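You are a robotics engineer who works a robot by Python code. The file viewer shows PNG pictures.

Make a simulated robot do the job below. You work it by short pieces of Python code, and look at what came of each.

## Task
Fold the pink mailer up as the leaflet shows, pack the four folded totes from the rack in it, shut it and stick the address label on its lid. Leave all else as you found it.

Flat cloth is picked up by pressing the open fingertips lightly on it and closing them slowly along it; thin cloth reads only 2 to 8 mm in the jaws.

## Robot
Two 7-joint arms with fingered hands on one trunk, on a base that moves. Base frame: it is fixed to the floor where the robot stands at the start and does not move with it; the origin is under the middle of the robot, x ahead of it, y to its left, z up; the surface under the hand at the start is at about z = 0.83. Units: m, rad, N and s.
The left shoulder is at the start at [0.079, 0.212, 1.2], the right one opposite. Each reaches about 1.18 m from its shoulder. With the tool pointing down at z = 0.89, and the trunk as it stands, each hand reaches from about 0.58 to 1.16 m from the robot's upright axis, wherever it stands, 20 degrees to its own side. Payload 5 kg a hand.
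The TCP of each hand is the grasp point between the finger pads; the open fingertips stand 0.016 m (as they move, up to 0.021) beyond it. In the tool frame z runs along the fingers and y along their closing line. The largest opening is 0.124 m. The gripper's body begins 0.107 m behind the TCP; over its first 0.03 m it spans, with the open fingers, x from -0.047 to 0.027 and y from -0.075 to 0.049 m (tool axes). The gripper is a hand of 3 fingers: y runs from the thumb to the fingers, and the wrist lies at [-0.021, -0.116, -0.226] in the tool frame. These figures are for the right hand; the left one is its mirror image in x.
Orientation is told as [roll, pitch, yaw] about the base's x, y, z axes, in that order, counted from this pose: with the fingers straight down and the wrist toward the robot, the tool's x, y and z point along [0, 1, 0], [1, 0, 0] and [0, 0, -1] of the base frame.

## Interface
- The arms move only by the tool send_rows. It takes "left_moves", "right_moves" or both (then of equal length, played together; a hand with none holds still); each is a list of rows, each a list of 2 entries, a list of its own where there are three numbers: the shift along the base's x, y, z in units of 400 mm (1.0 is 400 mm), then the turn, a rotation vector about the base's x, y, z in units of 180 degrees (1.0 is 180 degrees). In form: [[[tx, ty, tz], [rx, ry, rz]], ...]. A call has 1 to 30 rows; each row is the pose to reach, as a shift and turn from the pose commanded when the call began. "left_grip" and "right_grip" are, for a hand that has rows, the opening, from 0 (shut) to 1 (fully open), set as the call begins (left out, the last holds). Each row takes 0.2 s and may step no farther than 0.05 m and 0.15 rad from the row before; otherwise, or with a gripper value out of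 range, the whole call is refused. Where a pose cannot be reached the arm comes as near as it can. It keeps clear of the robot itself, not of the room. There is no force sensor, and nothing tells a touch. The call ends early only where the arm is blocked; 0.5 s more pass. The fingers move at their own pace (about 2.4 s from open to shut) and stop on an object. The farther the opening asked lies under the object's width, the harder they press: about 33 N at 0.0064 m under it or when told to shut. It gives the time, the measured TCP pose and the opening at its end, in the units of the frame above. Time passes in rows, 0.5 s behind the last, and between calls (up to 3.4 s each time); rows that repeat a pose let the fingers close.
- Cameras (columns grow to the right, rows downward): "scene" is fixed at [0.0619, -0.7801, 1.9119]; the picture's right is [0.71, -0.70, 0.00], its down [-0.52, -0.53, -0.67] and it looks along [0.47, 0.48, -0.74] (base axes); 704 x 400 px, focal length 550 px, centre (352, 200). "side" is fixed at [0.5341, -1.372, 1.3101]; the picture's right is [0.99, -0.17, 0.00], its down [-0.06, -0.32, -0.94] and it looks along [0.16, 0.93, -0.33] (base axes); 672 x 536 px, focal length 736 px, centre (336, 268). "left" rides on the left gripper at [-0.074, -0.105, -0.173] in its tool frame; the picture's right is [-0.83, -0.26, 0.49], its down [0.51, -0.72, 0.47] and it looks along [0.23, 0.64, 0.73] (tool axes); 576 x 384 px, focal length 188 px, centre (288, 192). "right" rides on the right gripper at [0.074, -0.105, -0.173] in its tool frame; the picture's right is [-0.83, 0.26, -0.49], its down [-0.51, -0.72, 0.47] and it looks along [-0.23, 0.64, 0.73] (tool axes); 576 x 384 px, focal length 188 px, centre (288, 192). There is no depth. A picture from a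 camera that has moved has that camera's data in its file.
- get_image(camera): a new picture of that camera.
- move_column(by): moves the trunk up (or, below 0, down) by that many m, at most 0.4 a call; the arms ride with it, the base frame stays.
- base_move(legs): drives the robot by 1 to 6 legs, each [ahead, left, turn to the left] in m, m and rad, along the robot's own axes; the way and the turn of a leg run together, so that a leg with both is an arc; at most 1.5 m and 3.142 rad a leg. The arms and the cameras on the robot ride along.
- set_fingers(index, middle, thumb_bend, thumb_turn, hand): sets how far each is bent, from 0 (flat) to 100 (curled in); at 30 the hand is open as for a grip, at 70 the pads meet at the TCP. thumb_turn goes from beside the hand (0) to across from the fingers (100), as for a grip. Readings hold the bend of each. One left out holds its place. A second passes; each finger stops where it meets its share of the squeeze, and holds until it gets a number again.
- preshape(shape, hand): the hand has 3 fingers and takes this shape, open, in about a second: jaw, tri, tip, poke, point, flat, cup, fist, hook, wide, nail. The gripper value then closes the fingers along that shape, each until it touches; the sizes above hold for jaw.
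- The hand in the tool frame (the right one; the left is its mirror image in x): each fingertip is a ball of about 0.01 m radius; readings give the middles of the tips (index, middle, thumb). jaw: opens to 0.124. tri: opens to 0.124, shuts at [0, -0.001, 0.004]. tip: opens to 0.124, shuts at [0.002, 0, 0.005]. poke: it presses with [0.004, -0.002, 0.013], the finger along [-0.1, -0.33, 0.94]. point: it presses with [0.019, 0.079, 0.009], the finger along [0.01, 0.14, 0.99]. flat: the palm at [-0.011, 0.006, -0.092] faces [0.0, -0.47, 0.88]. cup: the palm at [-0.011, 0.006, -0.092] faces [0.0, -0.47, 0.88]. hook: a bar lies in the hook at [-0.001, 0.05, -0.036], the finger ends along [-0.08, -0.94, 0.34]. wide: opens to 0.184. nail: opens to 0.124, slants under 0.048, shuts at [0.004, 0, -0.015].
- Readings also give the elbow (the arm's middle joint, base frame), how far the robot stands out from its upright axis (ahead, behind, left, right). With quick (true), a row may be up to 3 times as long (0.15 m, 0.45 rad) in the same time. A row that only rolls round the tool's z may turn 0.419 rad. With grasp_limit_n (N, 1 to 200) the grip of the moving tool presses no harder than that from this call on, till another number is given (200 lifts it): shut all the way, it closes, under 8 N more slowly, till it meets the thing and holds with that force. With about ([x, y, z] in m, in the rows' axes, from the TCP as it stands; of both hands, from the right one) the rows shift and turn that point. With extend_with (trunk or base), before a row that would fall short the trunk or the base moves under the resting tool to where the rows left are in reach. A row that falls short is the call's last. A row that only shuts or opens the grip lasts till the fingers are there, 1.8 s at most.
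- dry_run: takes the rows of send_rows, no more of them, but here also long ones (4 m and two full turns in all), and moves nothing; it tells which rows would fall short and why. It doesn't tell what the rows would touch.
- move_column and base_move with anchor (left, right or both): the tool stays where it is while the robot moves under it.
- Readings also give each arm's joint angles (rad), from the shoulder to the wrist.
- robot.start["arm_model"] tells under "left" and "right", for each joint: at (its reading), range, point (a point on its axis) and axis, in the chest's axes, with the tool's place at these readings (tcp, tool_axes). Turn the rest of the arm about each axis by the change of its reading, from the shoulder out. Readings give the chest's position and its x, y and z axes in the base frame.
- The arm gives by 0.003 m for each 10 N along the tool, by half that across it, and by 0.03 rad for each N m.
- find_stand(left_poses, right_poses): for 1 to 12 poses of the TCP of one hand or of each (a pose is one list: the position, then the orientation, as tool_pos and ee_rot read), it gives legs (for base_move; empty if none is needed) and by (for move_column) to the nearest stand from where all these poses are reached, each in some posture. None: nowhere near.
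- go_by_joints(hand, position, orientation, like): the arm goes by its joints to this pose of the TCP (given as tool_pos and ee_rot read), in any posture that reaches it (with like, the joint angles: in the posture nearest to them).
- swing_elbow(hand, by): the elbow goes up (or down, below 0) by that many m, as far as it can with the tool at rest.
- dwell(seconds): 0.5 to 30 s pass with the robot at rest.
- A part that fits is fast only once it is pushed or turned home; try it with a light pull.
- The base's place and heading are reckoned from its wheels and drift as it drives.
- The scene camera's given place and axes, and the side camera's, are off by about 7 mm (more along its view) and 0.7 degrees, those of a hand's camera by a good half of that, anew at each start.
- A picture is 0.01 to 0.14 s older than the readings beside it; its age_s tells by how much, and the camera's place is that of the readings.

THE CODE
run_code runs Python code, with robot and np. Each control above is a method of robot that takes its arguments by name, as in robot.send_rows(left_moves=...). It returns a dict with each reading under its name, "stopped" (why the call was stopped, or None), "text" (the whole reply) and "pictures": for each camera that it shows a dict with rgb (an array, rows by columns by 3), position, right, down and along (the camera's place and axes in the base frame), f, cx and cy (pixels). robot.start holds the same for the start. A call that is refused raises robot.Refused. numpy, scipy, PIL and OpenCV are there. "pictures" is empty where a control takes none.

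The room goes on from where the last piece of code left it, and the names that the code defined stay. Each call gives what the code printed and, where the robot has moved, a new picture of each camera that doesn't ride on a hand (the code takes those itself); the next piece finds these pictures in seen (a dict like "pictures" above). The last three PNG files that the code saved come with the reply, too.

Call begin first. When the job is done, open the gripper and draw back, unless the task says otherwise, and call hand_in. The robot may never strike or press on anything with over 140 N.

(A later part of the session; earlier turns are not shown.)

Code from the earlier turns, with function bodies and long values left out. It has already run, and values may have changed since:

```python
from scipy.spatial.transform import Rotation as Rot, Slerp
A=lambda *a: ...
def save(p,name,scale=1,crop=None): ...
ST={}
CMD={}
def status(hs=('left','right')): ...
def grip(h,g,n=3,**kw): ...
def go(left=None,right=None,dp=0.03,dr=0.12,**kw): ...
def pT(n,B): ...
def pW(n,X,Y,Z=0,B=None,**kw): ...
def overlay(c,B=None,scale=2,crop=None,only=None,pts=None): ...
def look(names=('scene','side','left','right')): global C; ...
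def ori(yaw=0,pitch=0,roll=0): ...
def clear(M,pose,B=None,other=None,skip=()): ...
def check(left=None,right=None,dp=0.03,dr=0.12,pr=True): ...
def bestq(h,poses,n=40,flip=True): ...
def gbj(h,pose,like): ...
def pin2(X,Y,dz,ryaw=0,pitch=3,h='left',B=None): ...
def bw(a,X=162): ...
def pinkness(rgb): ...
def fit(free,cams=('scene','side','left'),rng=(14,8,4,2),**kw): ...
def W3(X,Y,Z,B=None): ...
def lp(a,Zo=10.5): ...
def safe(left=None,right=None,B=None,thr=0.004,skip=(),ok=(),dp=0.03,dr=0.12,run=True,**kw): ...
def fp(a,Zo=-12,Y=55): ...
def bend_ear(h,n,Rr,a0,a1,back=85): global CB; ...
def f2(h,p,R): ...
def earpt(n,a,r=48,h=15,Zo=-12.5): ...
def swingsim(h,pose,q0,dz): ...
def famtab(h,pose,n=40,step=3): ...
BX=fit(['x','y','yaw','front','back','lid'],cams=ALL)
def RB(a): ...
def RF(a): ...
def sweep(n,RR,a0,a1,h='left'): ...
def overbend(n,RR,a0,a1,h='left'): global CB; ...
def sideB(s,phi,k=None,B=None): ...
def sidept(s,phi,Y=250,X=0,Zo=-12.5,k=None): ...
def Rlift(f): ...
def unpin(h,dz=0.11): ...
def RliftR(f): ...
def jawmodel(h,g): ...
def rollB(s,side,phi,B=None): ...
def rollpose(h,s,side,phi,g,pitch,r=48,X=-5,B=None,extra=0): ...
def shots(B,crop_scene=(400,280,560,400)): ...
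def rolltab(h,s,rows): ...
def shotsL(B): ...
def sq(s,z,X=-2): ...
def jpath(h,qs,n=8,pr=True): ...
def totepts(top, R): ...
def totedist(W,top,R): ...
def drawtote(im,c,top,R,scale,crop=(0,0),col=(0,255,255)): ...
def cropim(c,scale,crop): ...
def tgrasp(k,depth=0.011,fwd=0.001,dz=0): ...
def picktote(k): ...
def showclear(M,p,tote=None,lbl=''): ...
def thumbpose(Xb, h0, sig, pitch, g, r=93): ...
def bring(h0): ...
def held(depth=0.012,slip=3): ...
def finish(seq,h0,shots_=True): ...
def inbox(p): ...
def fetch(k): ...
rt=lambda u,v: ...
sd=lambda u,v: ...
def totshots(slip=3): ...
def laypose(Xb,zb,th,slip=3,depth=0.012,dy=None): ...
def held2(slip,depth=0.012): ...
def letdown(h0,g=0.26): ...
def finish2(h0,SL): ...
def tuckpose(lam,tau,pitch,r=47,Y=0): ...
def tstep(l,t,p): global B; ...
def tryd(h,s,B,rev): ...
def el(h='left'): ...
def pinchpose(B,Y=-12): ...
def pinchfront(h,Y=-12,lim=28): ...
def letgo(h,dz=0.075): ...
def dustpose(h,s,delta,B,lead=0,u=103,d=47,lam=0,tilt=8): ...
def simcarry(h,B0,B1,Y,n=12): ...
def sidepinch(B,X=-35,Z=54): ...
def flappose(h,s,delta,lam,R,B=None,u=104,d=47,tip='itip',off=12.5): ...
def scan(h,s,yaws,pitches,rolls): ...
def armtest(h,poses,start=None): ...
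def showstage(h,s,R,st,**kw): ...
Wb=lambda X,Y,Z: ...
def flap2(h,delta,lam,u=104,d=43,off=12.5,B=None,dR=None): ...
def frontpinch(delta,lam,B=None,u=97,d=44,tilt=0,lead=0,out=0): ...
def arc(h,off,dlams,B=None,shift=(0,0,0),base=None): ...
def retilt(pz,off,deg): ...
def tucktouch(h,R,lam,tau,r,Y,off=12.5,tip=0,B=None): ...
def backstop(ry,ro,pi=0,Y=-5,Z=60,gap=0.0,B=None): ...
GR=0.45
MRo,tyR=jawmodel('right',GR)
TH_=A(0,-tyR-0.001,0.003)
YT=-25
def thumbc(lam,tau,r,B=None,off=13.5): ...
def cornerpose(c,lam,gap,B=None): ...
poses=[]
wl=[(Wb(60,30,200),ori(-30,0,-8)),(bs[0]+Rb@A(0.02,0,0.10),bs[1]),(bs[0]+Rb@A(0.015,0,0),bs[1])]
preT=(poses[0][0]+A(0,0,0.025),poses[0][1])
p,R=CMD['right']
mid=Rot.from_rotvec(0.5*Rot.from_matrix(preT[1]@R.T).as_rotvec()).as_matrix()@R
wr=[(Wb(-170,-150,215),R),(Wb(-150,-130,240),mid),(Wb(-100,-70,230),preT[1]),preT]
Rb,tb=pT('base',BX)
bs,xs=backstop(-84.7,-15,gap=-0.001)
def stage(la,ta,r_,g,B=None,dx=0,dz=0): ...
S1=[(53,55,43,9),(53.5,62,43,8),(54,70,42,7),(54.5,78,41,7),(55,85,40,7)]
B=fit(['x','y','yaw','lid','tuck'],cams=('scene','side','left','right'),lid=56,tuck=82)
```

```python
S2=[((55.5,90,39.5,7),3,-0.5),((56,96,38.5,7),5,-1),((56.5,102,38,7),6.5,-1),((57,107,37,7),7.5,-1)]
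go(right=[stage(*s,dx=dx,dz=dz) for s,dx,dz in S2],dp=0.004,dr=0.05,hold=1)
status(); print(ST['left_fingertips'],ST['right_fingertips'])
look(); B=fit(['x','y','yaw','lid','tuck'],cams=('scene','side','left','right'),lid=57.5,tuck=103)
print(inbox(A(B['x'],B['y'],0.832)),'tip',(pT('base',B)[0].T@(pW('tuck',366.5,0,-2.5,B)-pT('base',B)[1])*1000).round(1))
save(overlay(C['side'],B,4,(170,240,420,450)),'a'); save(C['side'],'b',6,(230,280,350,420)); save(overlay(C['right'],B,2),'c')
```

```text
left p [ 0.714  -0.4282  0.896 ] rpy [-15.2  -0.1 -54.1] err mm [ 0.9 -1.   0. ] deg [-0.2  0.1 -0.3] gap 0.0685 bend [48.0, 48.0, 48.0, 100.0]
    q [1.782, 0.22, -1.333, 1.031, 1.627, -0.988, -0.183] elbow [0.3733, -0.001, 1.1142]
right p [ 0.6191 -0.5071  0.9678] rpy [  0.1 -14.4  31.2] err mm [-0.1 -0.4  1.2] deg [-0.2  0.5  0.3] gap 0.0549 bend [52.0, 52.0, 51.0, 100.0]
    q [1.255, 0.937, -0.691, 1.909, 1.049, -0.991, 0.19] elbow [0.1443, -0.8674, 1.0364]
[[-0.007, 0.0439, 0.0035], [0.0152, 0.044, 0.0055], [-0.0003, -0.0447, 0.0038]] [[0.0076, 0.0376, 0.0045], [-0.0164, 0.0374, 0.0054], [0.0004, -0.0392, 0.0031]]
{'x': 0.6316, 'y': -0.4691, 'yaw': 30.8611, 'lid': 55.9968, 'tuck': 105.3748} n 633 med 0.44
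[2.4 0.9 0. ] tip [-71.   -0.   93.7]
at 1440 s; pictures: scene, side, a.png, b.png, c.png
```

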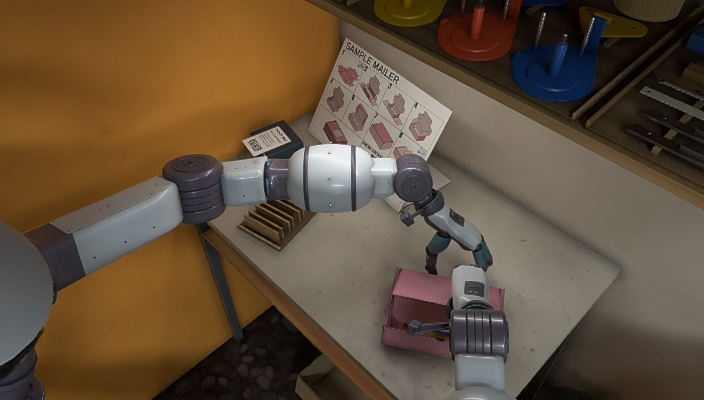

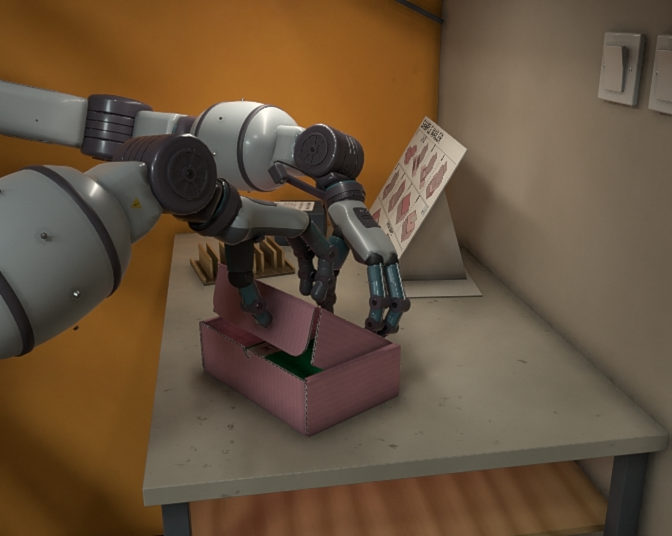

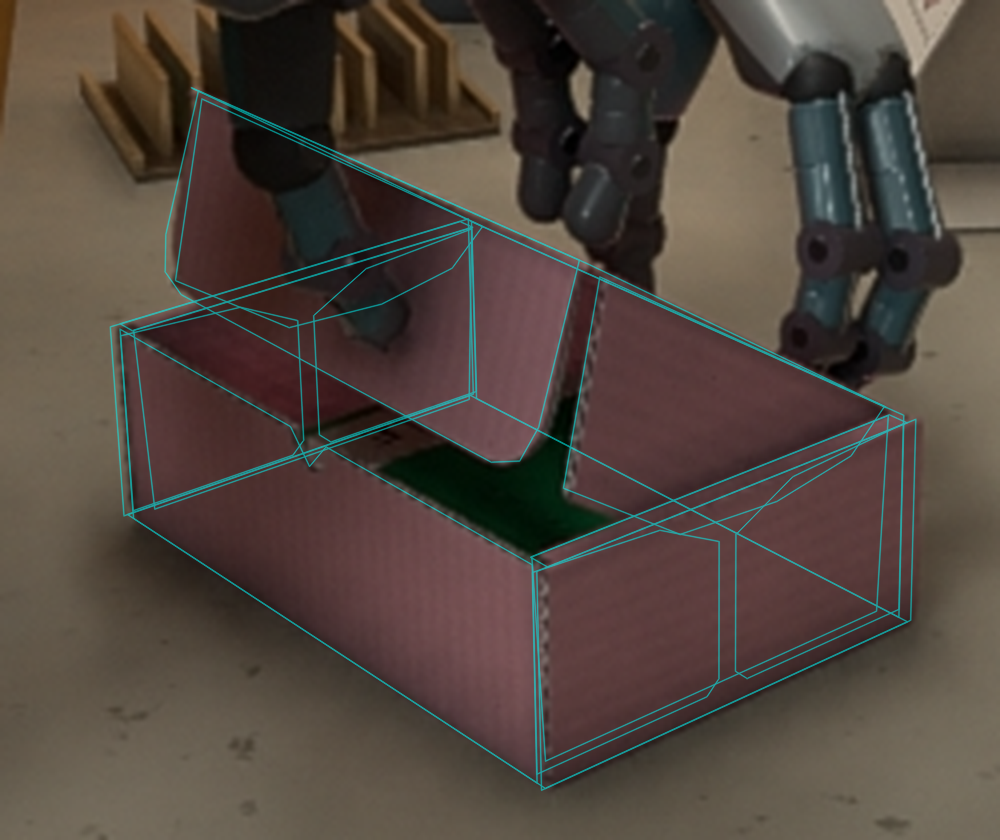

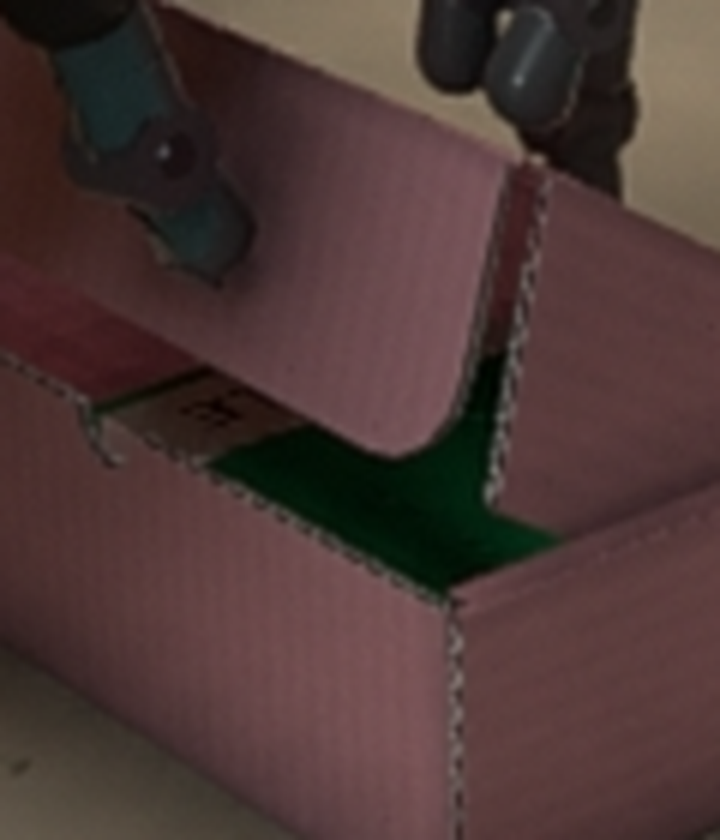

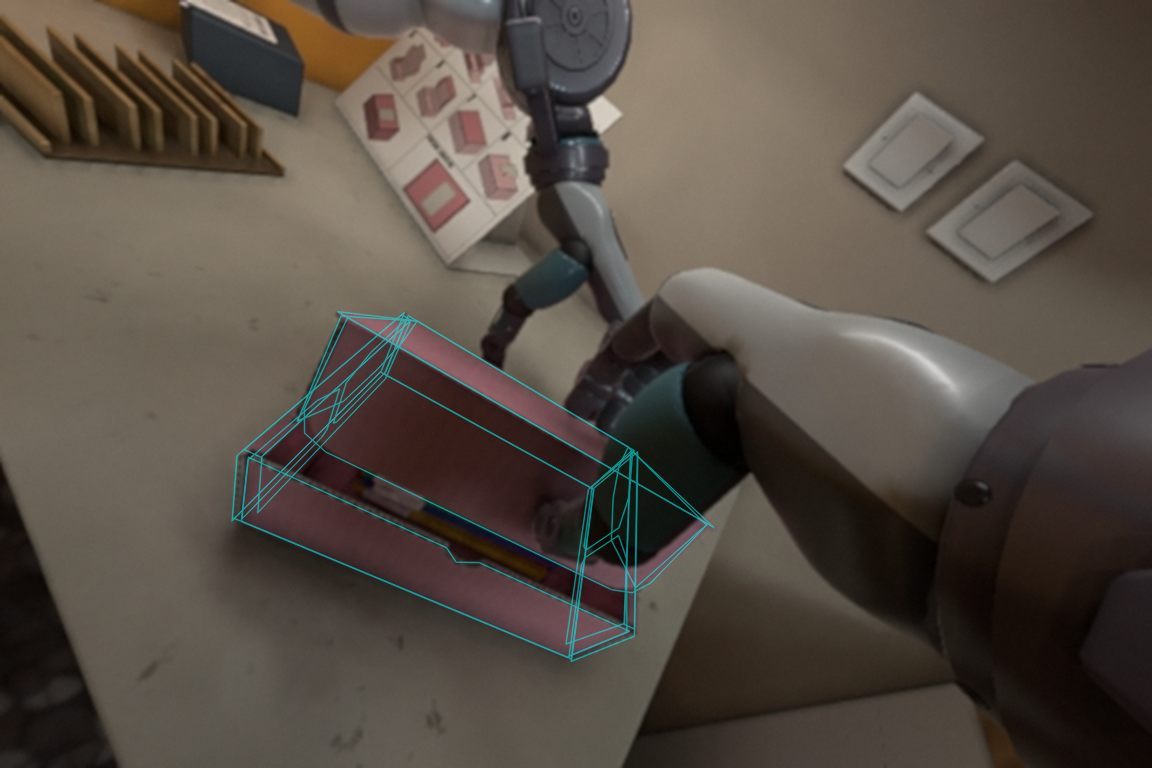

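```python
S3=[((58,108,39,4),7.5,0),((60,108.5,39,2),7.5,0),((62,109,39,0.5),7.5,0)]
go(right=[stage(*s,dx=dx,dz=dz) for s,dx,dz in S3],dp=0.004,dr=0.05,hold=1)
status()
look(); B=fit(['x','y','yaw','lid','tuck'],cams=('scene','side','left','right'),lid=62,tuck=107)
print(inbox(A(B['x'],B['y'],0.832)),'tip',(pT('base',B)[0].T@(pW('tuck',366.5,0,-2.5,B)-pT('base',B)[1])*1000).round(1))
save(overlay(C['side'],B,4,(170,240,420,450)),'a'); save(C['side'],'b',6,(190,280,350,420)); save(C['right'],'c',4,(100,130,380,340))
```

```text
left p [ 0.7141 -0.4279  0.8964] rpy [-15.1   0.1 -53.9] err mm [ 1.  -0.7  0.4] deg [ 0.1  0.1 -0. ] gap 0.0685 bend [48.0, 48.0, 48.0, 100.0]
    q [1.784, 0.22, -1.335, 1.033, 1.623, -0.988, -0.176] elbow [0.3734, 0.0008, 1.1147]
right p [ 0.6172 -0.5094  0.9524] rpy [  0.1 -14.1  31.1] err mm [ 0.4 -1.3  0.6] deg [-0.3  0.6  0.2] gap 0.055 bend [52.0, 52.0, 52.0, 100.0]
    q [1.232, 0.942, -0.695, 1.908, 1.042, -0.972, 0.183] elbow [0.1368, -0.8671, 1.0303]
{'x': 0.6316, 'y': -0.4693, 'yaw': 31.0393, 'lid': 61.9482, 'tuck': 108.6896} n 609 med 0.42
[2.3 0.7 0. ] tip [-68.4   0.   77.4]
at 1442 s; pictures: scene, side, a.png, b.png, c.png
```

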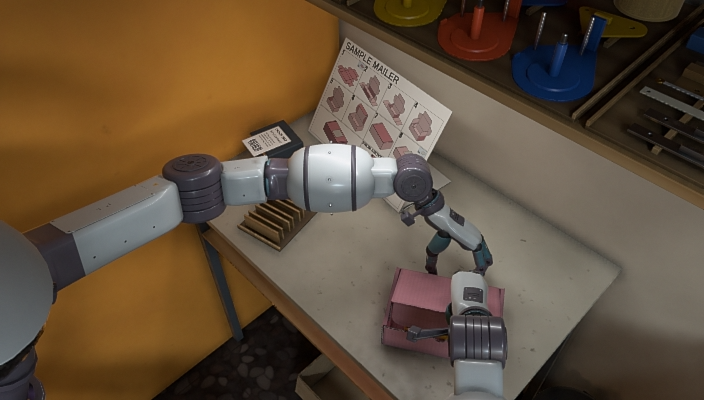

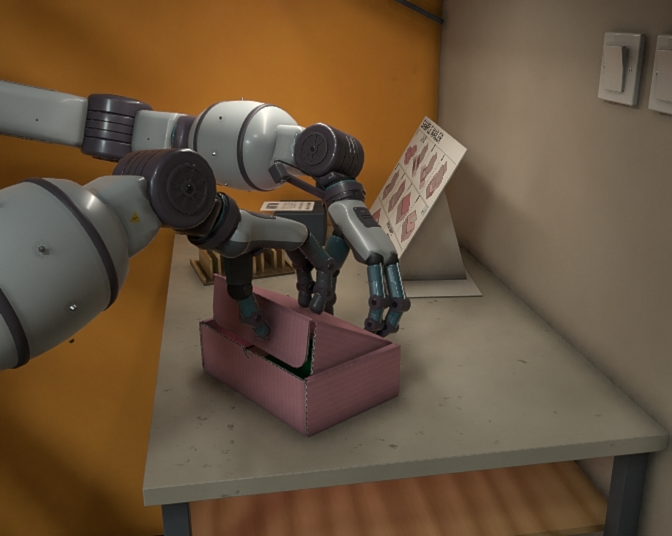

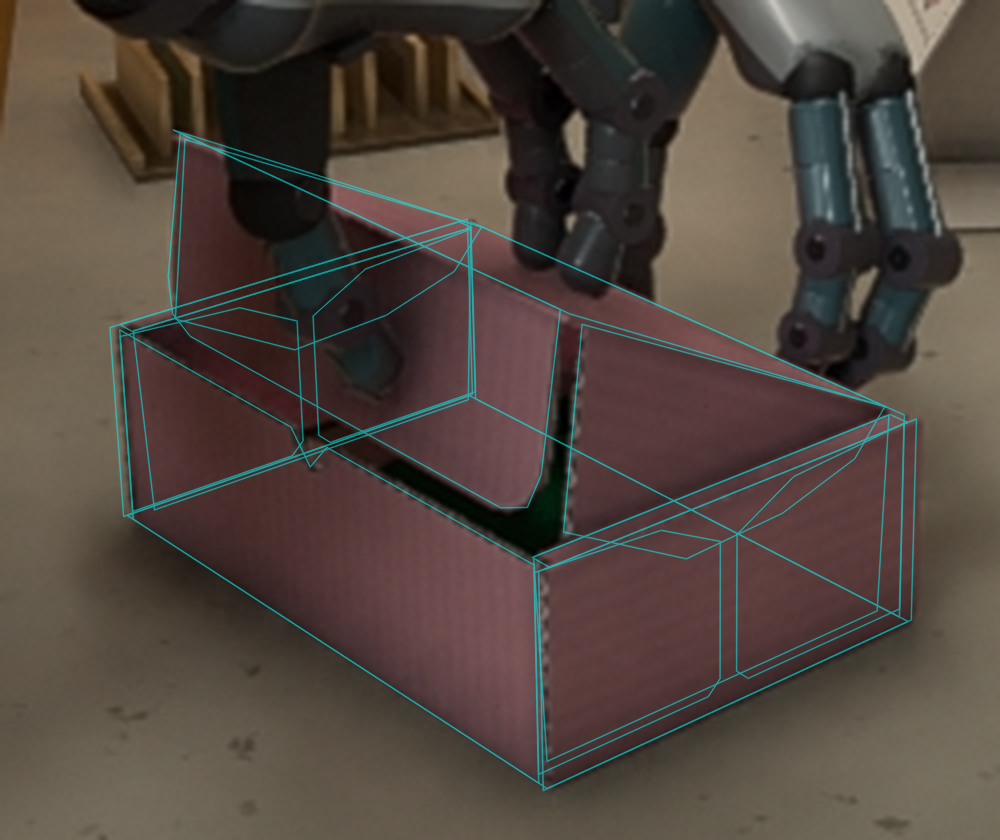

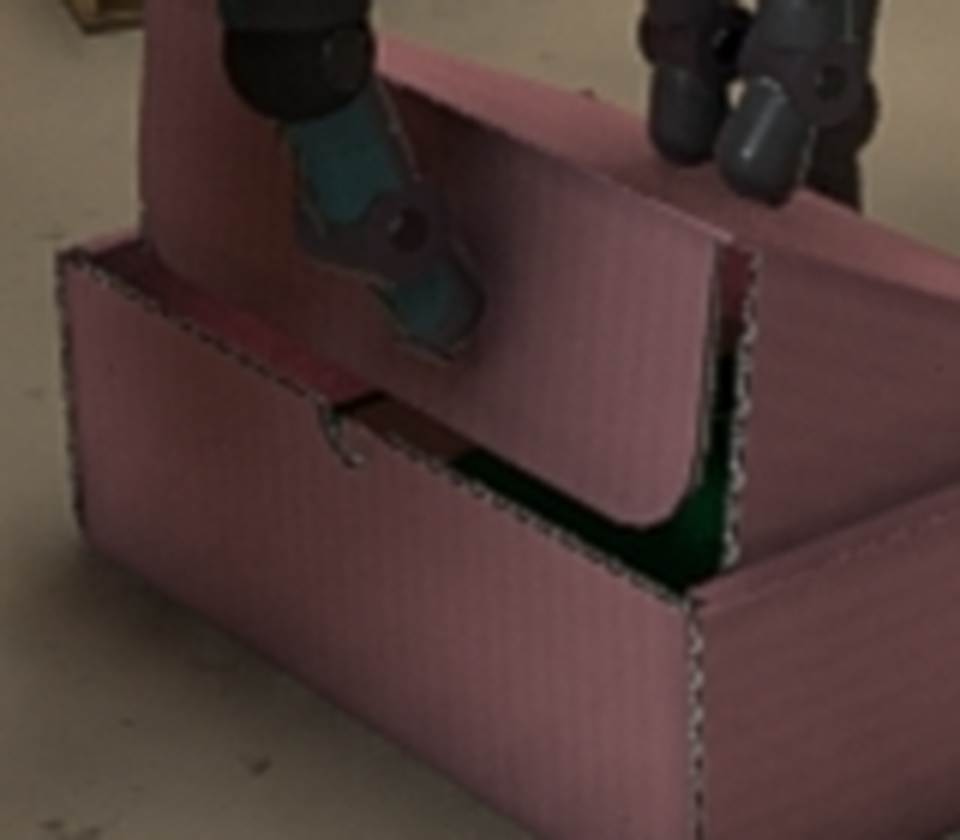

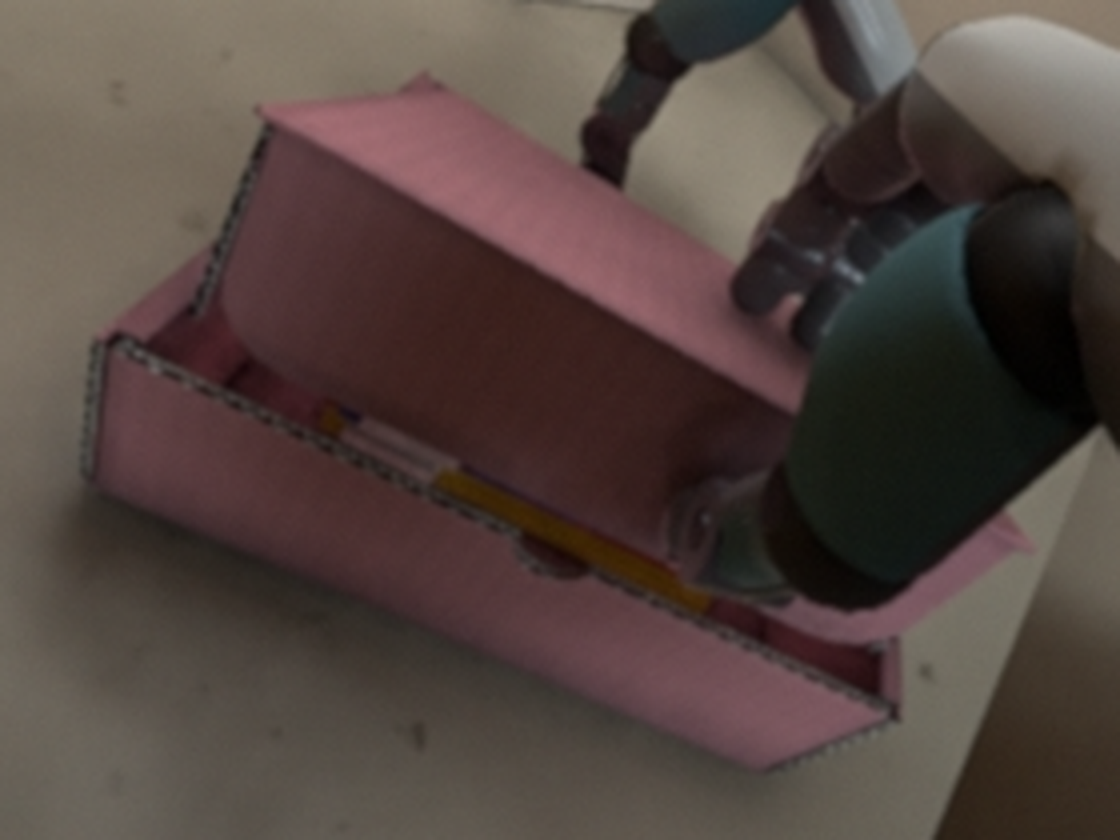

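```python
S4=[((64.5,108,38.5,0),7,0),((67,106,38,0),6.5,0),((70,103.5,36.5,-0.5),6,0)]
pp=[stage(*s,dx=dx,dz=dz) for s,dx,dz in S4]
print([inbox(p+R@TH_).round(1)[[0,2]] for p,R in pp])
go(right=pp,dp=0.004,dr=0.05,hold=1)
status()
look(); B=fit(['x','y','yaw','lid','tuck'],cams=('scene','side','left','right'),lid=70,tuck=103)
print(inbox(A(B['x'],B['y'],0.832)),'tip',(pT('base',B)[0].T@(pW('tuck',366.5,0,-2.5,B)-pT('base',B)[1])*1000).round(1))
save(overlay(C['side'],B,4,(170,240,420,450)),'a'); save(C['side'],'b',6,(190,280,350,420)); save(C['right'],'c',4,(100,130,380,340))
```

```text
[array([-69.4, 101.2]), array([-72.2,  95.6]), array([-75.1,  89.7])]
left p [ 0.7138 -0.4278  0.896 ] rpy [-15.1   0.1 -53.9] err mm [ 0.7 -0.6  0. ] deg [ 0.1  0.1 -0. ] gap 0.0686 bend [48.0, 48.0, 48.0, 99.0]
    q [1.784, 0.22, -1.335, 1.035, 1.621, -0.988, -0.175] elbow [0.376, 0.0002, 1.1147]
right p [ 0.6084 -0.5141  0.9402] rpy [ -0.1 -20.5  30.9] err mm [-0.2 -1.   2. ] deg [-0.2  0.2  0. ] gap 0.0565 bend [52.0, 51.0, 50.0, 100.0]
    q [1.126, 0.983, -0.654, 1.948, 0.99, -0.813, 0.199] elbow [0.103, -0.8768, 1.0227]
{'x': 0.6319, 'y': -0.4699, 'yaw': 31.4005, 'lid': 67.8065, 'tuck': 103.3885} n 621 med 0.45
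[2.3 0.1 0. ] tip [-74.3   0.   63.5]
at 1444 s; pictures: scene, side, a.png, b.png, c.png
```

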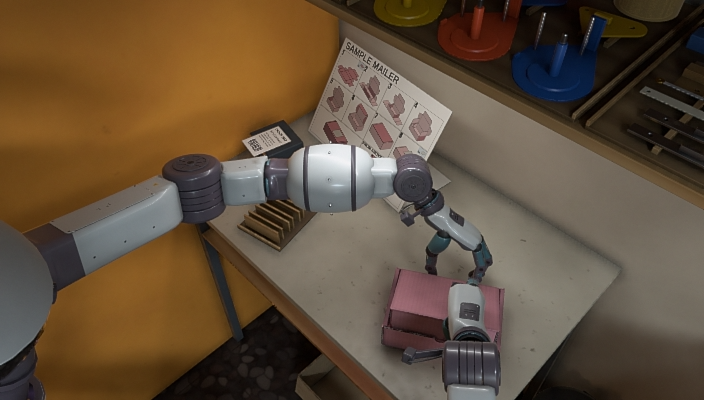

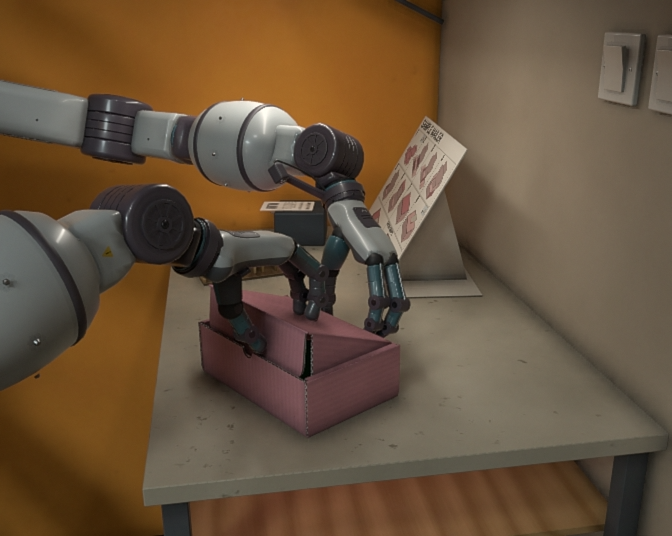

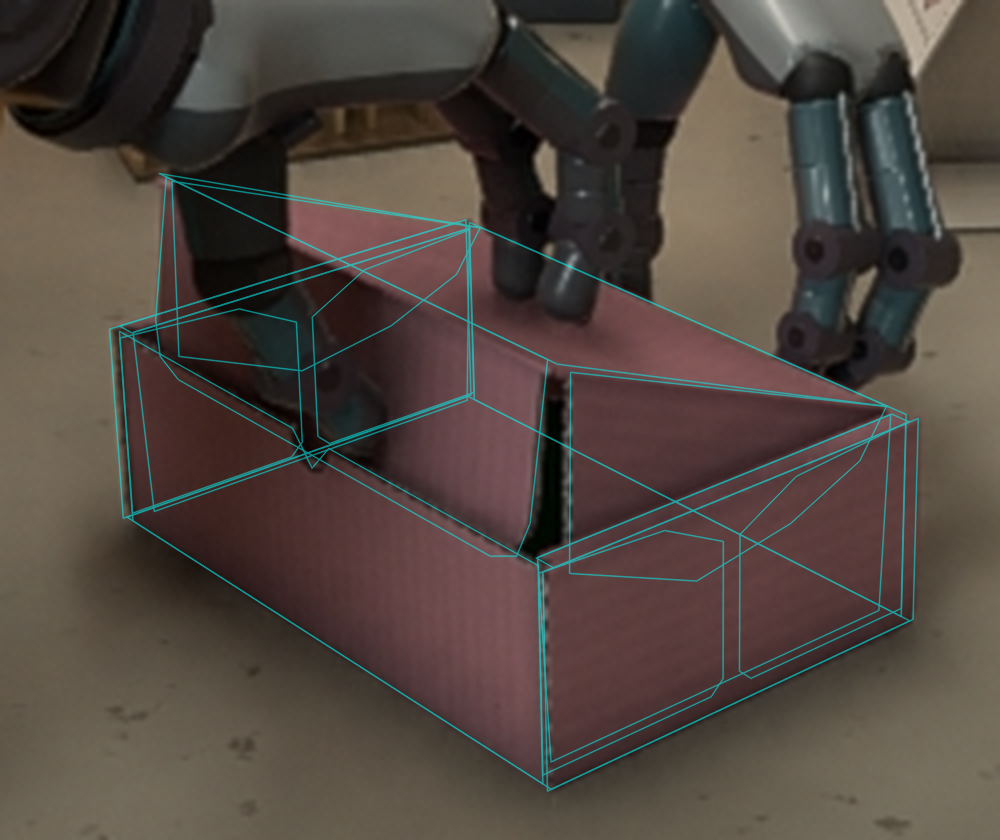

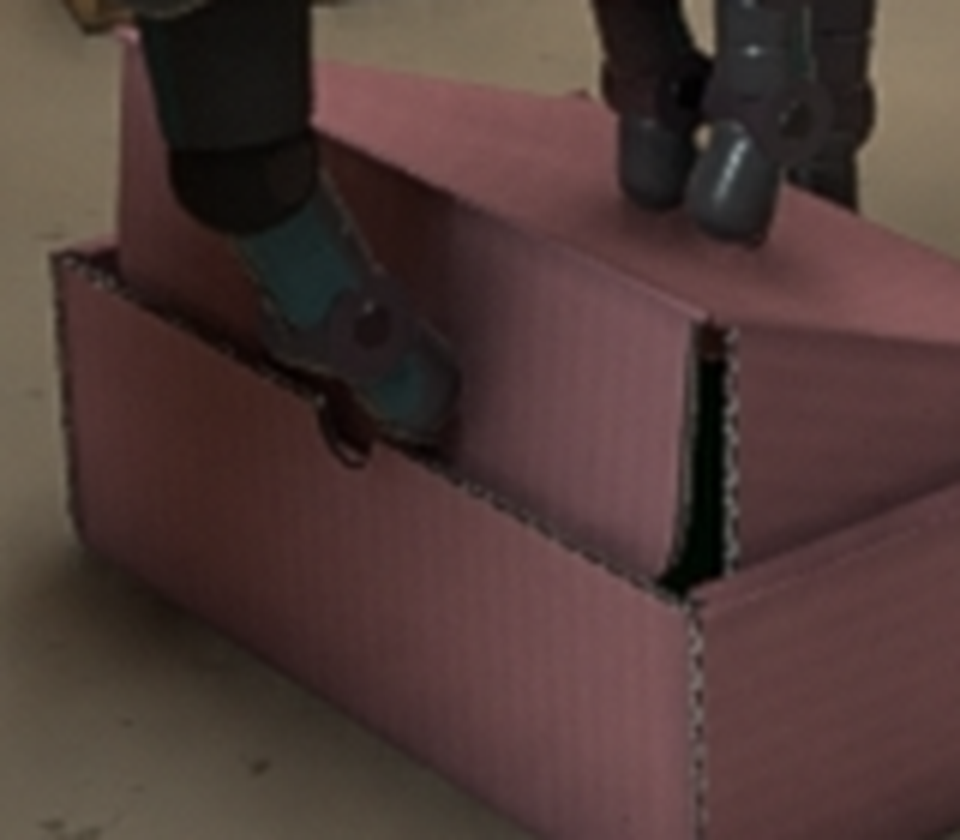

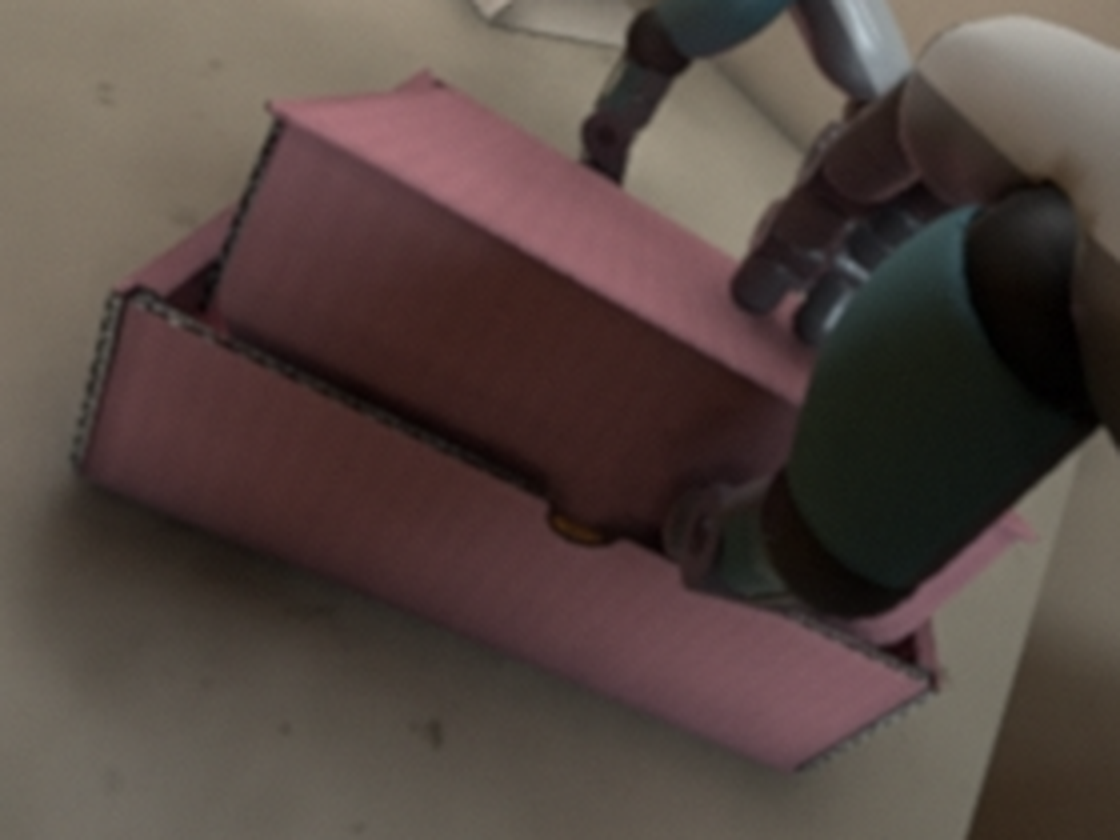

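```python
def stage2(X,Z,la,g=-3):
    Rb,tb=pT('base',BX); c=Rb@A(X,YT,Z)/1000+tb; return cornerpose(c,la,g)
S5=[(-78,88.5,71),(-81.5,86,72.5),(-84.5,82.5,74.5),(-86.3,77,77),(-86.8,70,80),(-86.8,61,83.5)]
pp=[stage2(*s) for s in S5]; print([round(pi) for _,pi in pp])
for (pz,pi),s in zip(pp,S5): print(s,{k:(round(v[0]*1000),str(v[1])) for k,v in clear(MRo,pz,dict(B,lid=s[2],tuck=180-s[2]-6)).items() if v[0]<0.006})
go(right=[pz for pz,_ in pp],dp=0.004,dr=0.05,hold=1)
status()
look(); B=fit(['x','y','yaw','lid'],cams=('scene','side','left','right'),lid=82,tuck=95)
print(inbox(A(B['x'],B['y'],0.832)))
save(overlay(C['side'],B,4,(170,240,420,450)),'a'); save(C['side'],'b',6,(190,280,350,420)); save(C['right'],'c',4,(100,130,380,340))
```

```text
[-19, -20, -21, -22, -24, -27]
(-78, 88.5, 71) {'front': (4, 'ttip'), 'lid': (-4, 'mtip'), 'tuck': (0, 'ttip')}
(-81.5, 86, 72.5) {'front': (3, 'ttip'), 'lid': (-4, 'mtip'), 'tuck': (2, 'ttip')}
(-84.5, 82.5, 74.5) {'front': (1, 'ttip'), 'lid': (-4, 'mtip'), 'tuck': (4, 'ttip')}
(-86.3, 77, 77) {'front': (0, 'ttip'), 'lid': (-3, 'mtip'), 'tuck': (4, 'ttip')}
(-86.8, 70, 80) {'front': (0, 'ttip'), 'lid': (-3, 'mtip'), 'tuck': (3, 'ttip')}
(-86.8, 61, 83.5) {'front': (0, 'ttip'), 'lid': (-3, 'mtip'), 'tuck': (2, 'ttip')}
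left p [ 0.7139 -0.4283  0.8964] rpy [-15.2   0.2 -53.9] err mm [ 0.8 -1.1  0.4] deg [-0.   0.3 -0. ] gap 0.0686 bend [48.0, 48.0, 48.0, 100.0]
    q [1.784, 0.22, -1.337, 1.038, 1.62, -0.986, -0.169] elbow [0.376, 0.0002, 1.1147]
right p [ 0.598  -0.5209  0.9133] rpy [  0.1 -26.2  31.3] err mm [ 1.1 -0.8  0.3] deg [-0.2  0.4  0.4] gap 0.0553 bend [52.0, 53.0, 52.0, 100.0]
    q [0.995, 1.019, -0.618, 1.97, 0.941, -0.628, 0.197] elbow [0.0694, -0.8888, 1.0121]
{'x': 0.6288, 'y': -0.4713, 'yaw': 31.1768, 'lid': 83.9505} n 645 med 0.55
[-1.1  0.5  0. ]
at 1446 s; pictures: scene, side, a.png, b.png, c.png
```

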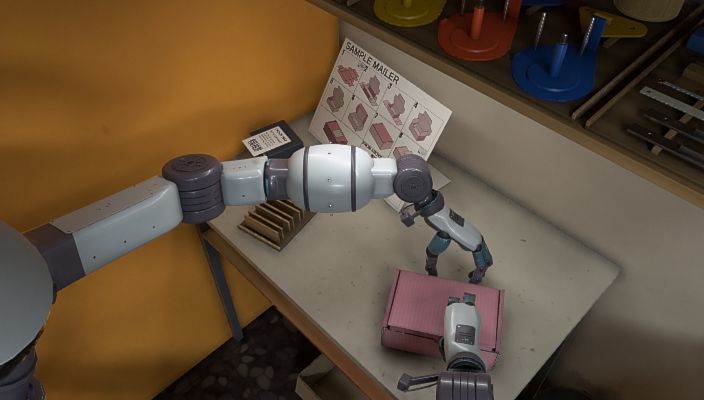

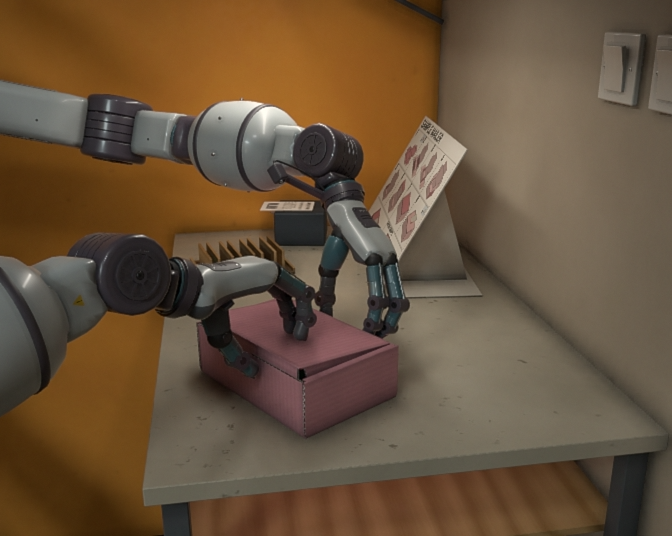

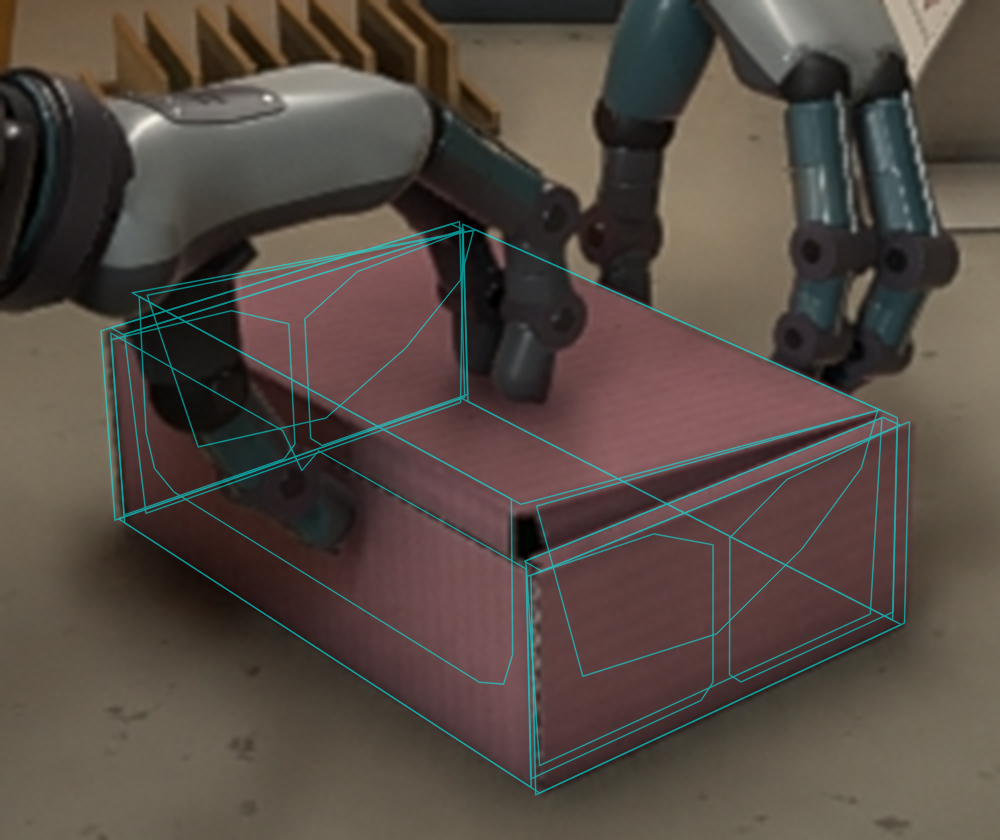

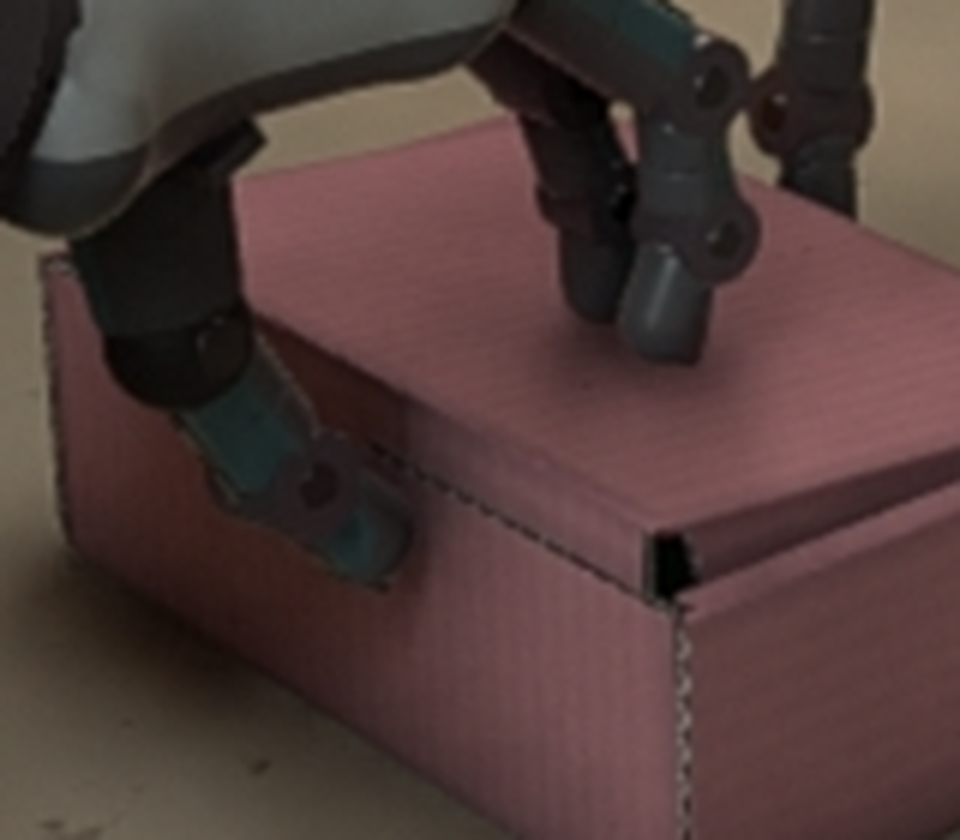

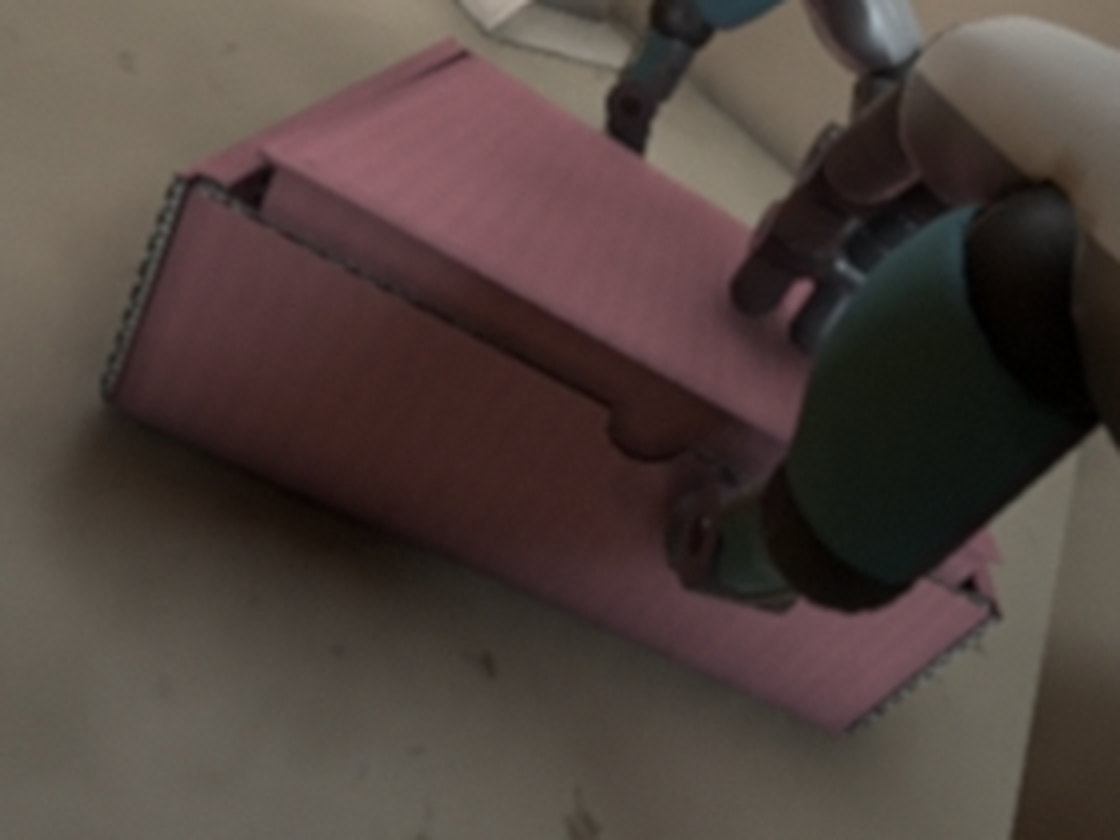

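```python
S6=[(-87,55,86),(-87,50,88.5),(-87,46,91)]
pp=[stage2(*s) for s in S6]; print([round(pi) for _,pi in pp])
go(right=[pz for pz,_ in pp],dp=0.003,dr=0.05,hold=2)
status()
look(); B=fit(['x','y','yaw','lid'],cams=('scene','side','left','right'),lid=90,tuck=90)
print(inbox(A(B['x'],B['y'],0.832)))
save(C['side'],'b',4,(170,240,420,450)); save(C['right'],'c',4,(100,130,380,340)); save(C['left'],'a',2)
```

```text
[-28, -29, -29]
left p [ 0.7136 -0.4282  0.8968] rpy [-15.1   0.2 -53.9] err mm [ 0.5 -1.   0.8] deg [ 0.1  0.2 -0. ] gap 0.0686 bend [48.0, 48.0, 48.0, 100.0]
    q [1.784, 0.22, -1.337, 1.038, 1.62, -0.986, -0.171] elbow [0.376, 0.0002, 1.1147]
right p [ 0.5966 -0.5228  0.9049] rpy [  0.1 -29.   30.9] err mm [ 0.6 -2.3  5.7] deg [ 0.2 -0.2  0.1] gap 0.0549 bend [52.0, 51.0, 53.0, 100.0]
    q [0.942, 1.019, -0.599, 1.969, 0.906, -0.553, 0.206] elbow [0.0526, -0.891, 1.0073]
{'x': 0.6298, 'y': -0.4709, 'yaw': 31.3854, 'lid': 88.0412} n 652 med 0.49
[-0.   0.2  0. ]
at 1448 s; pictures: scene, side, b.png, c.png, a.png
```

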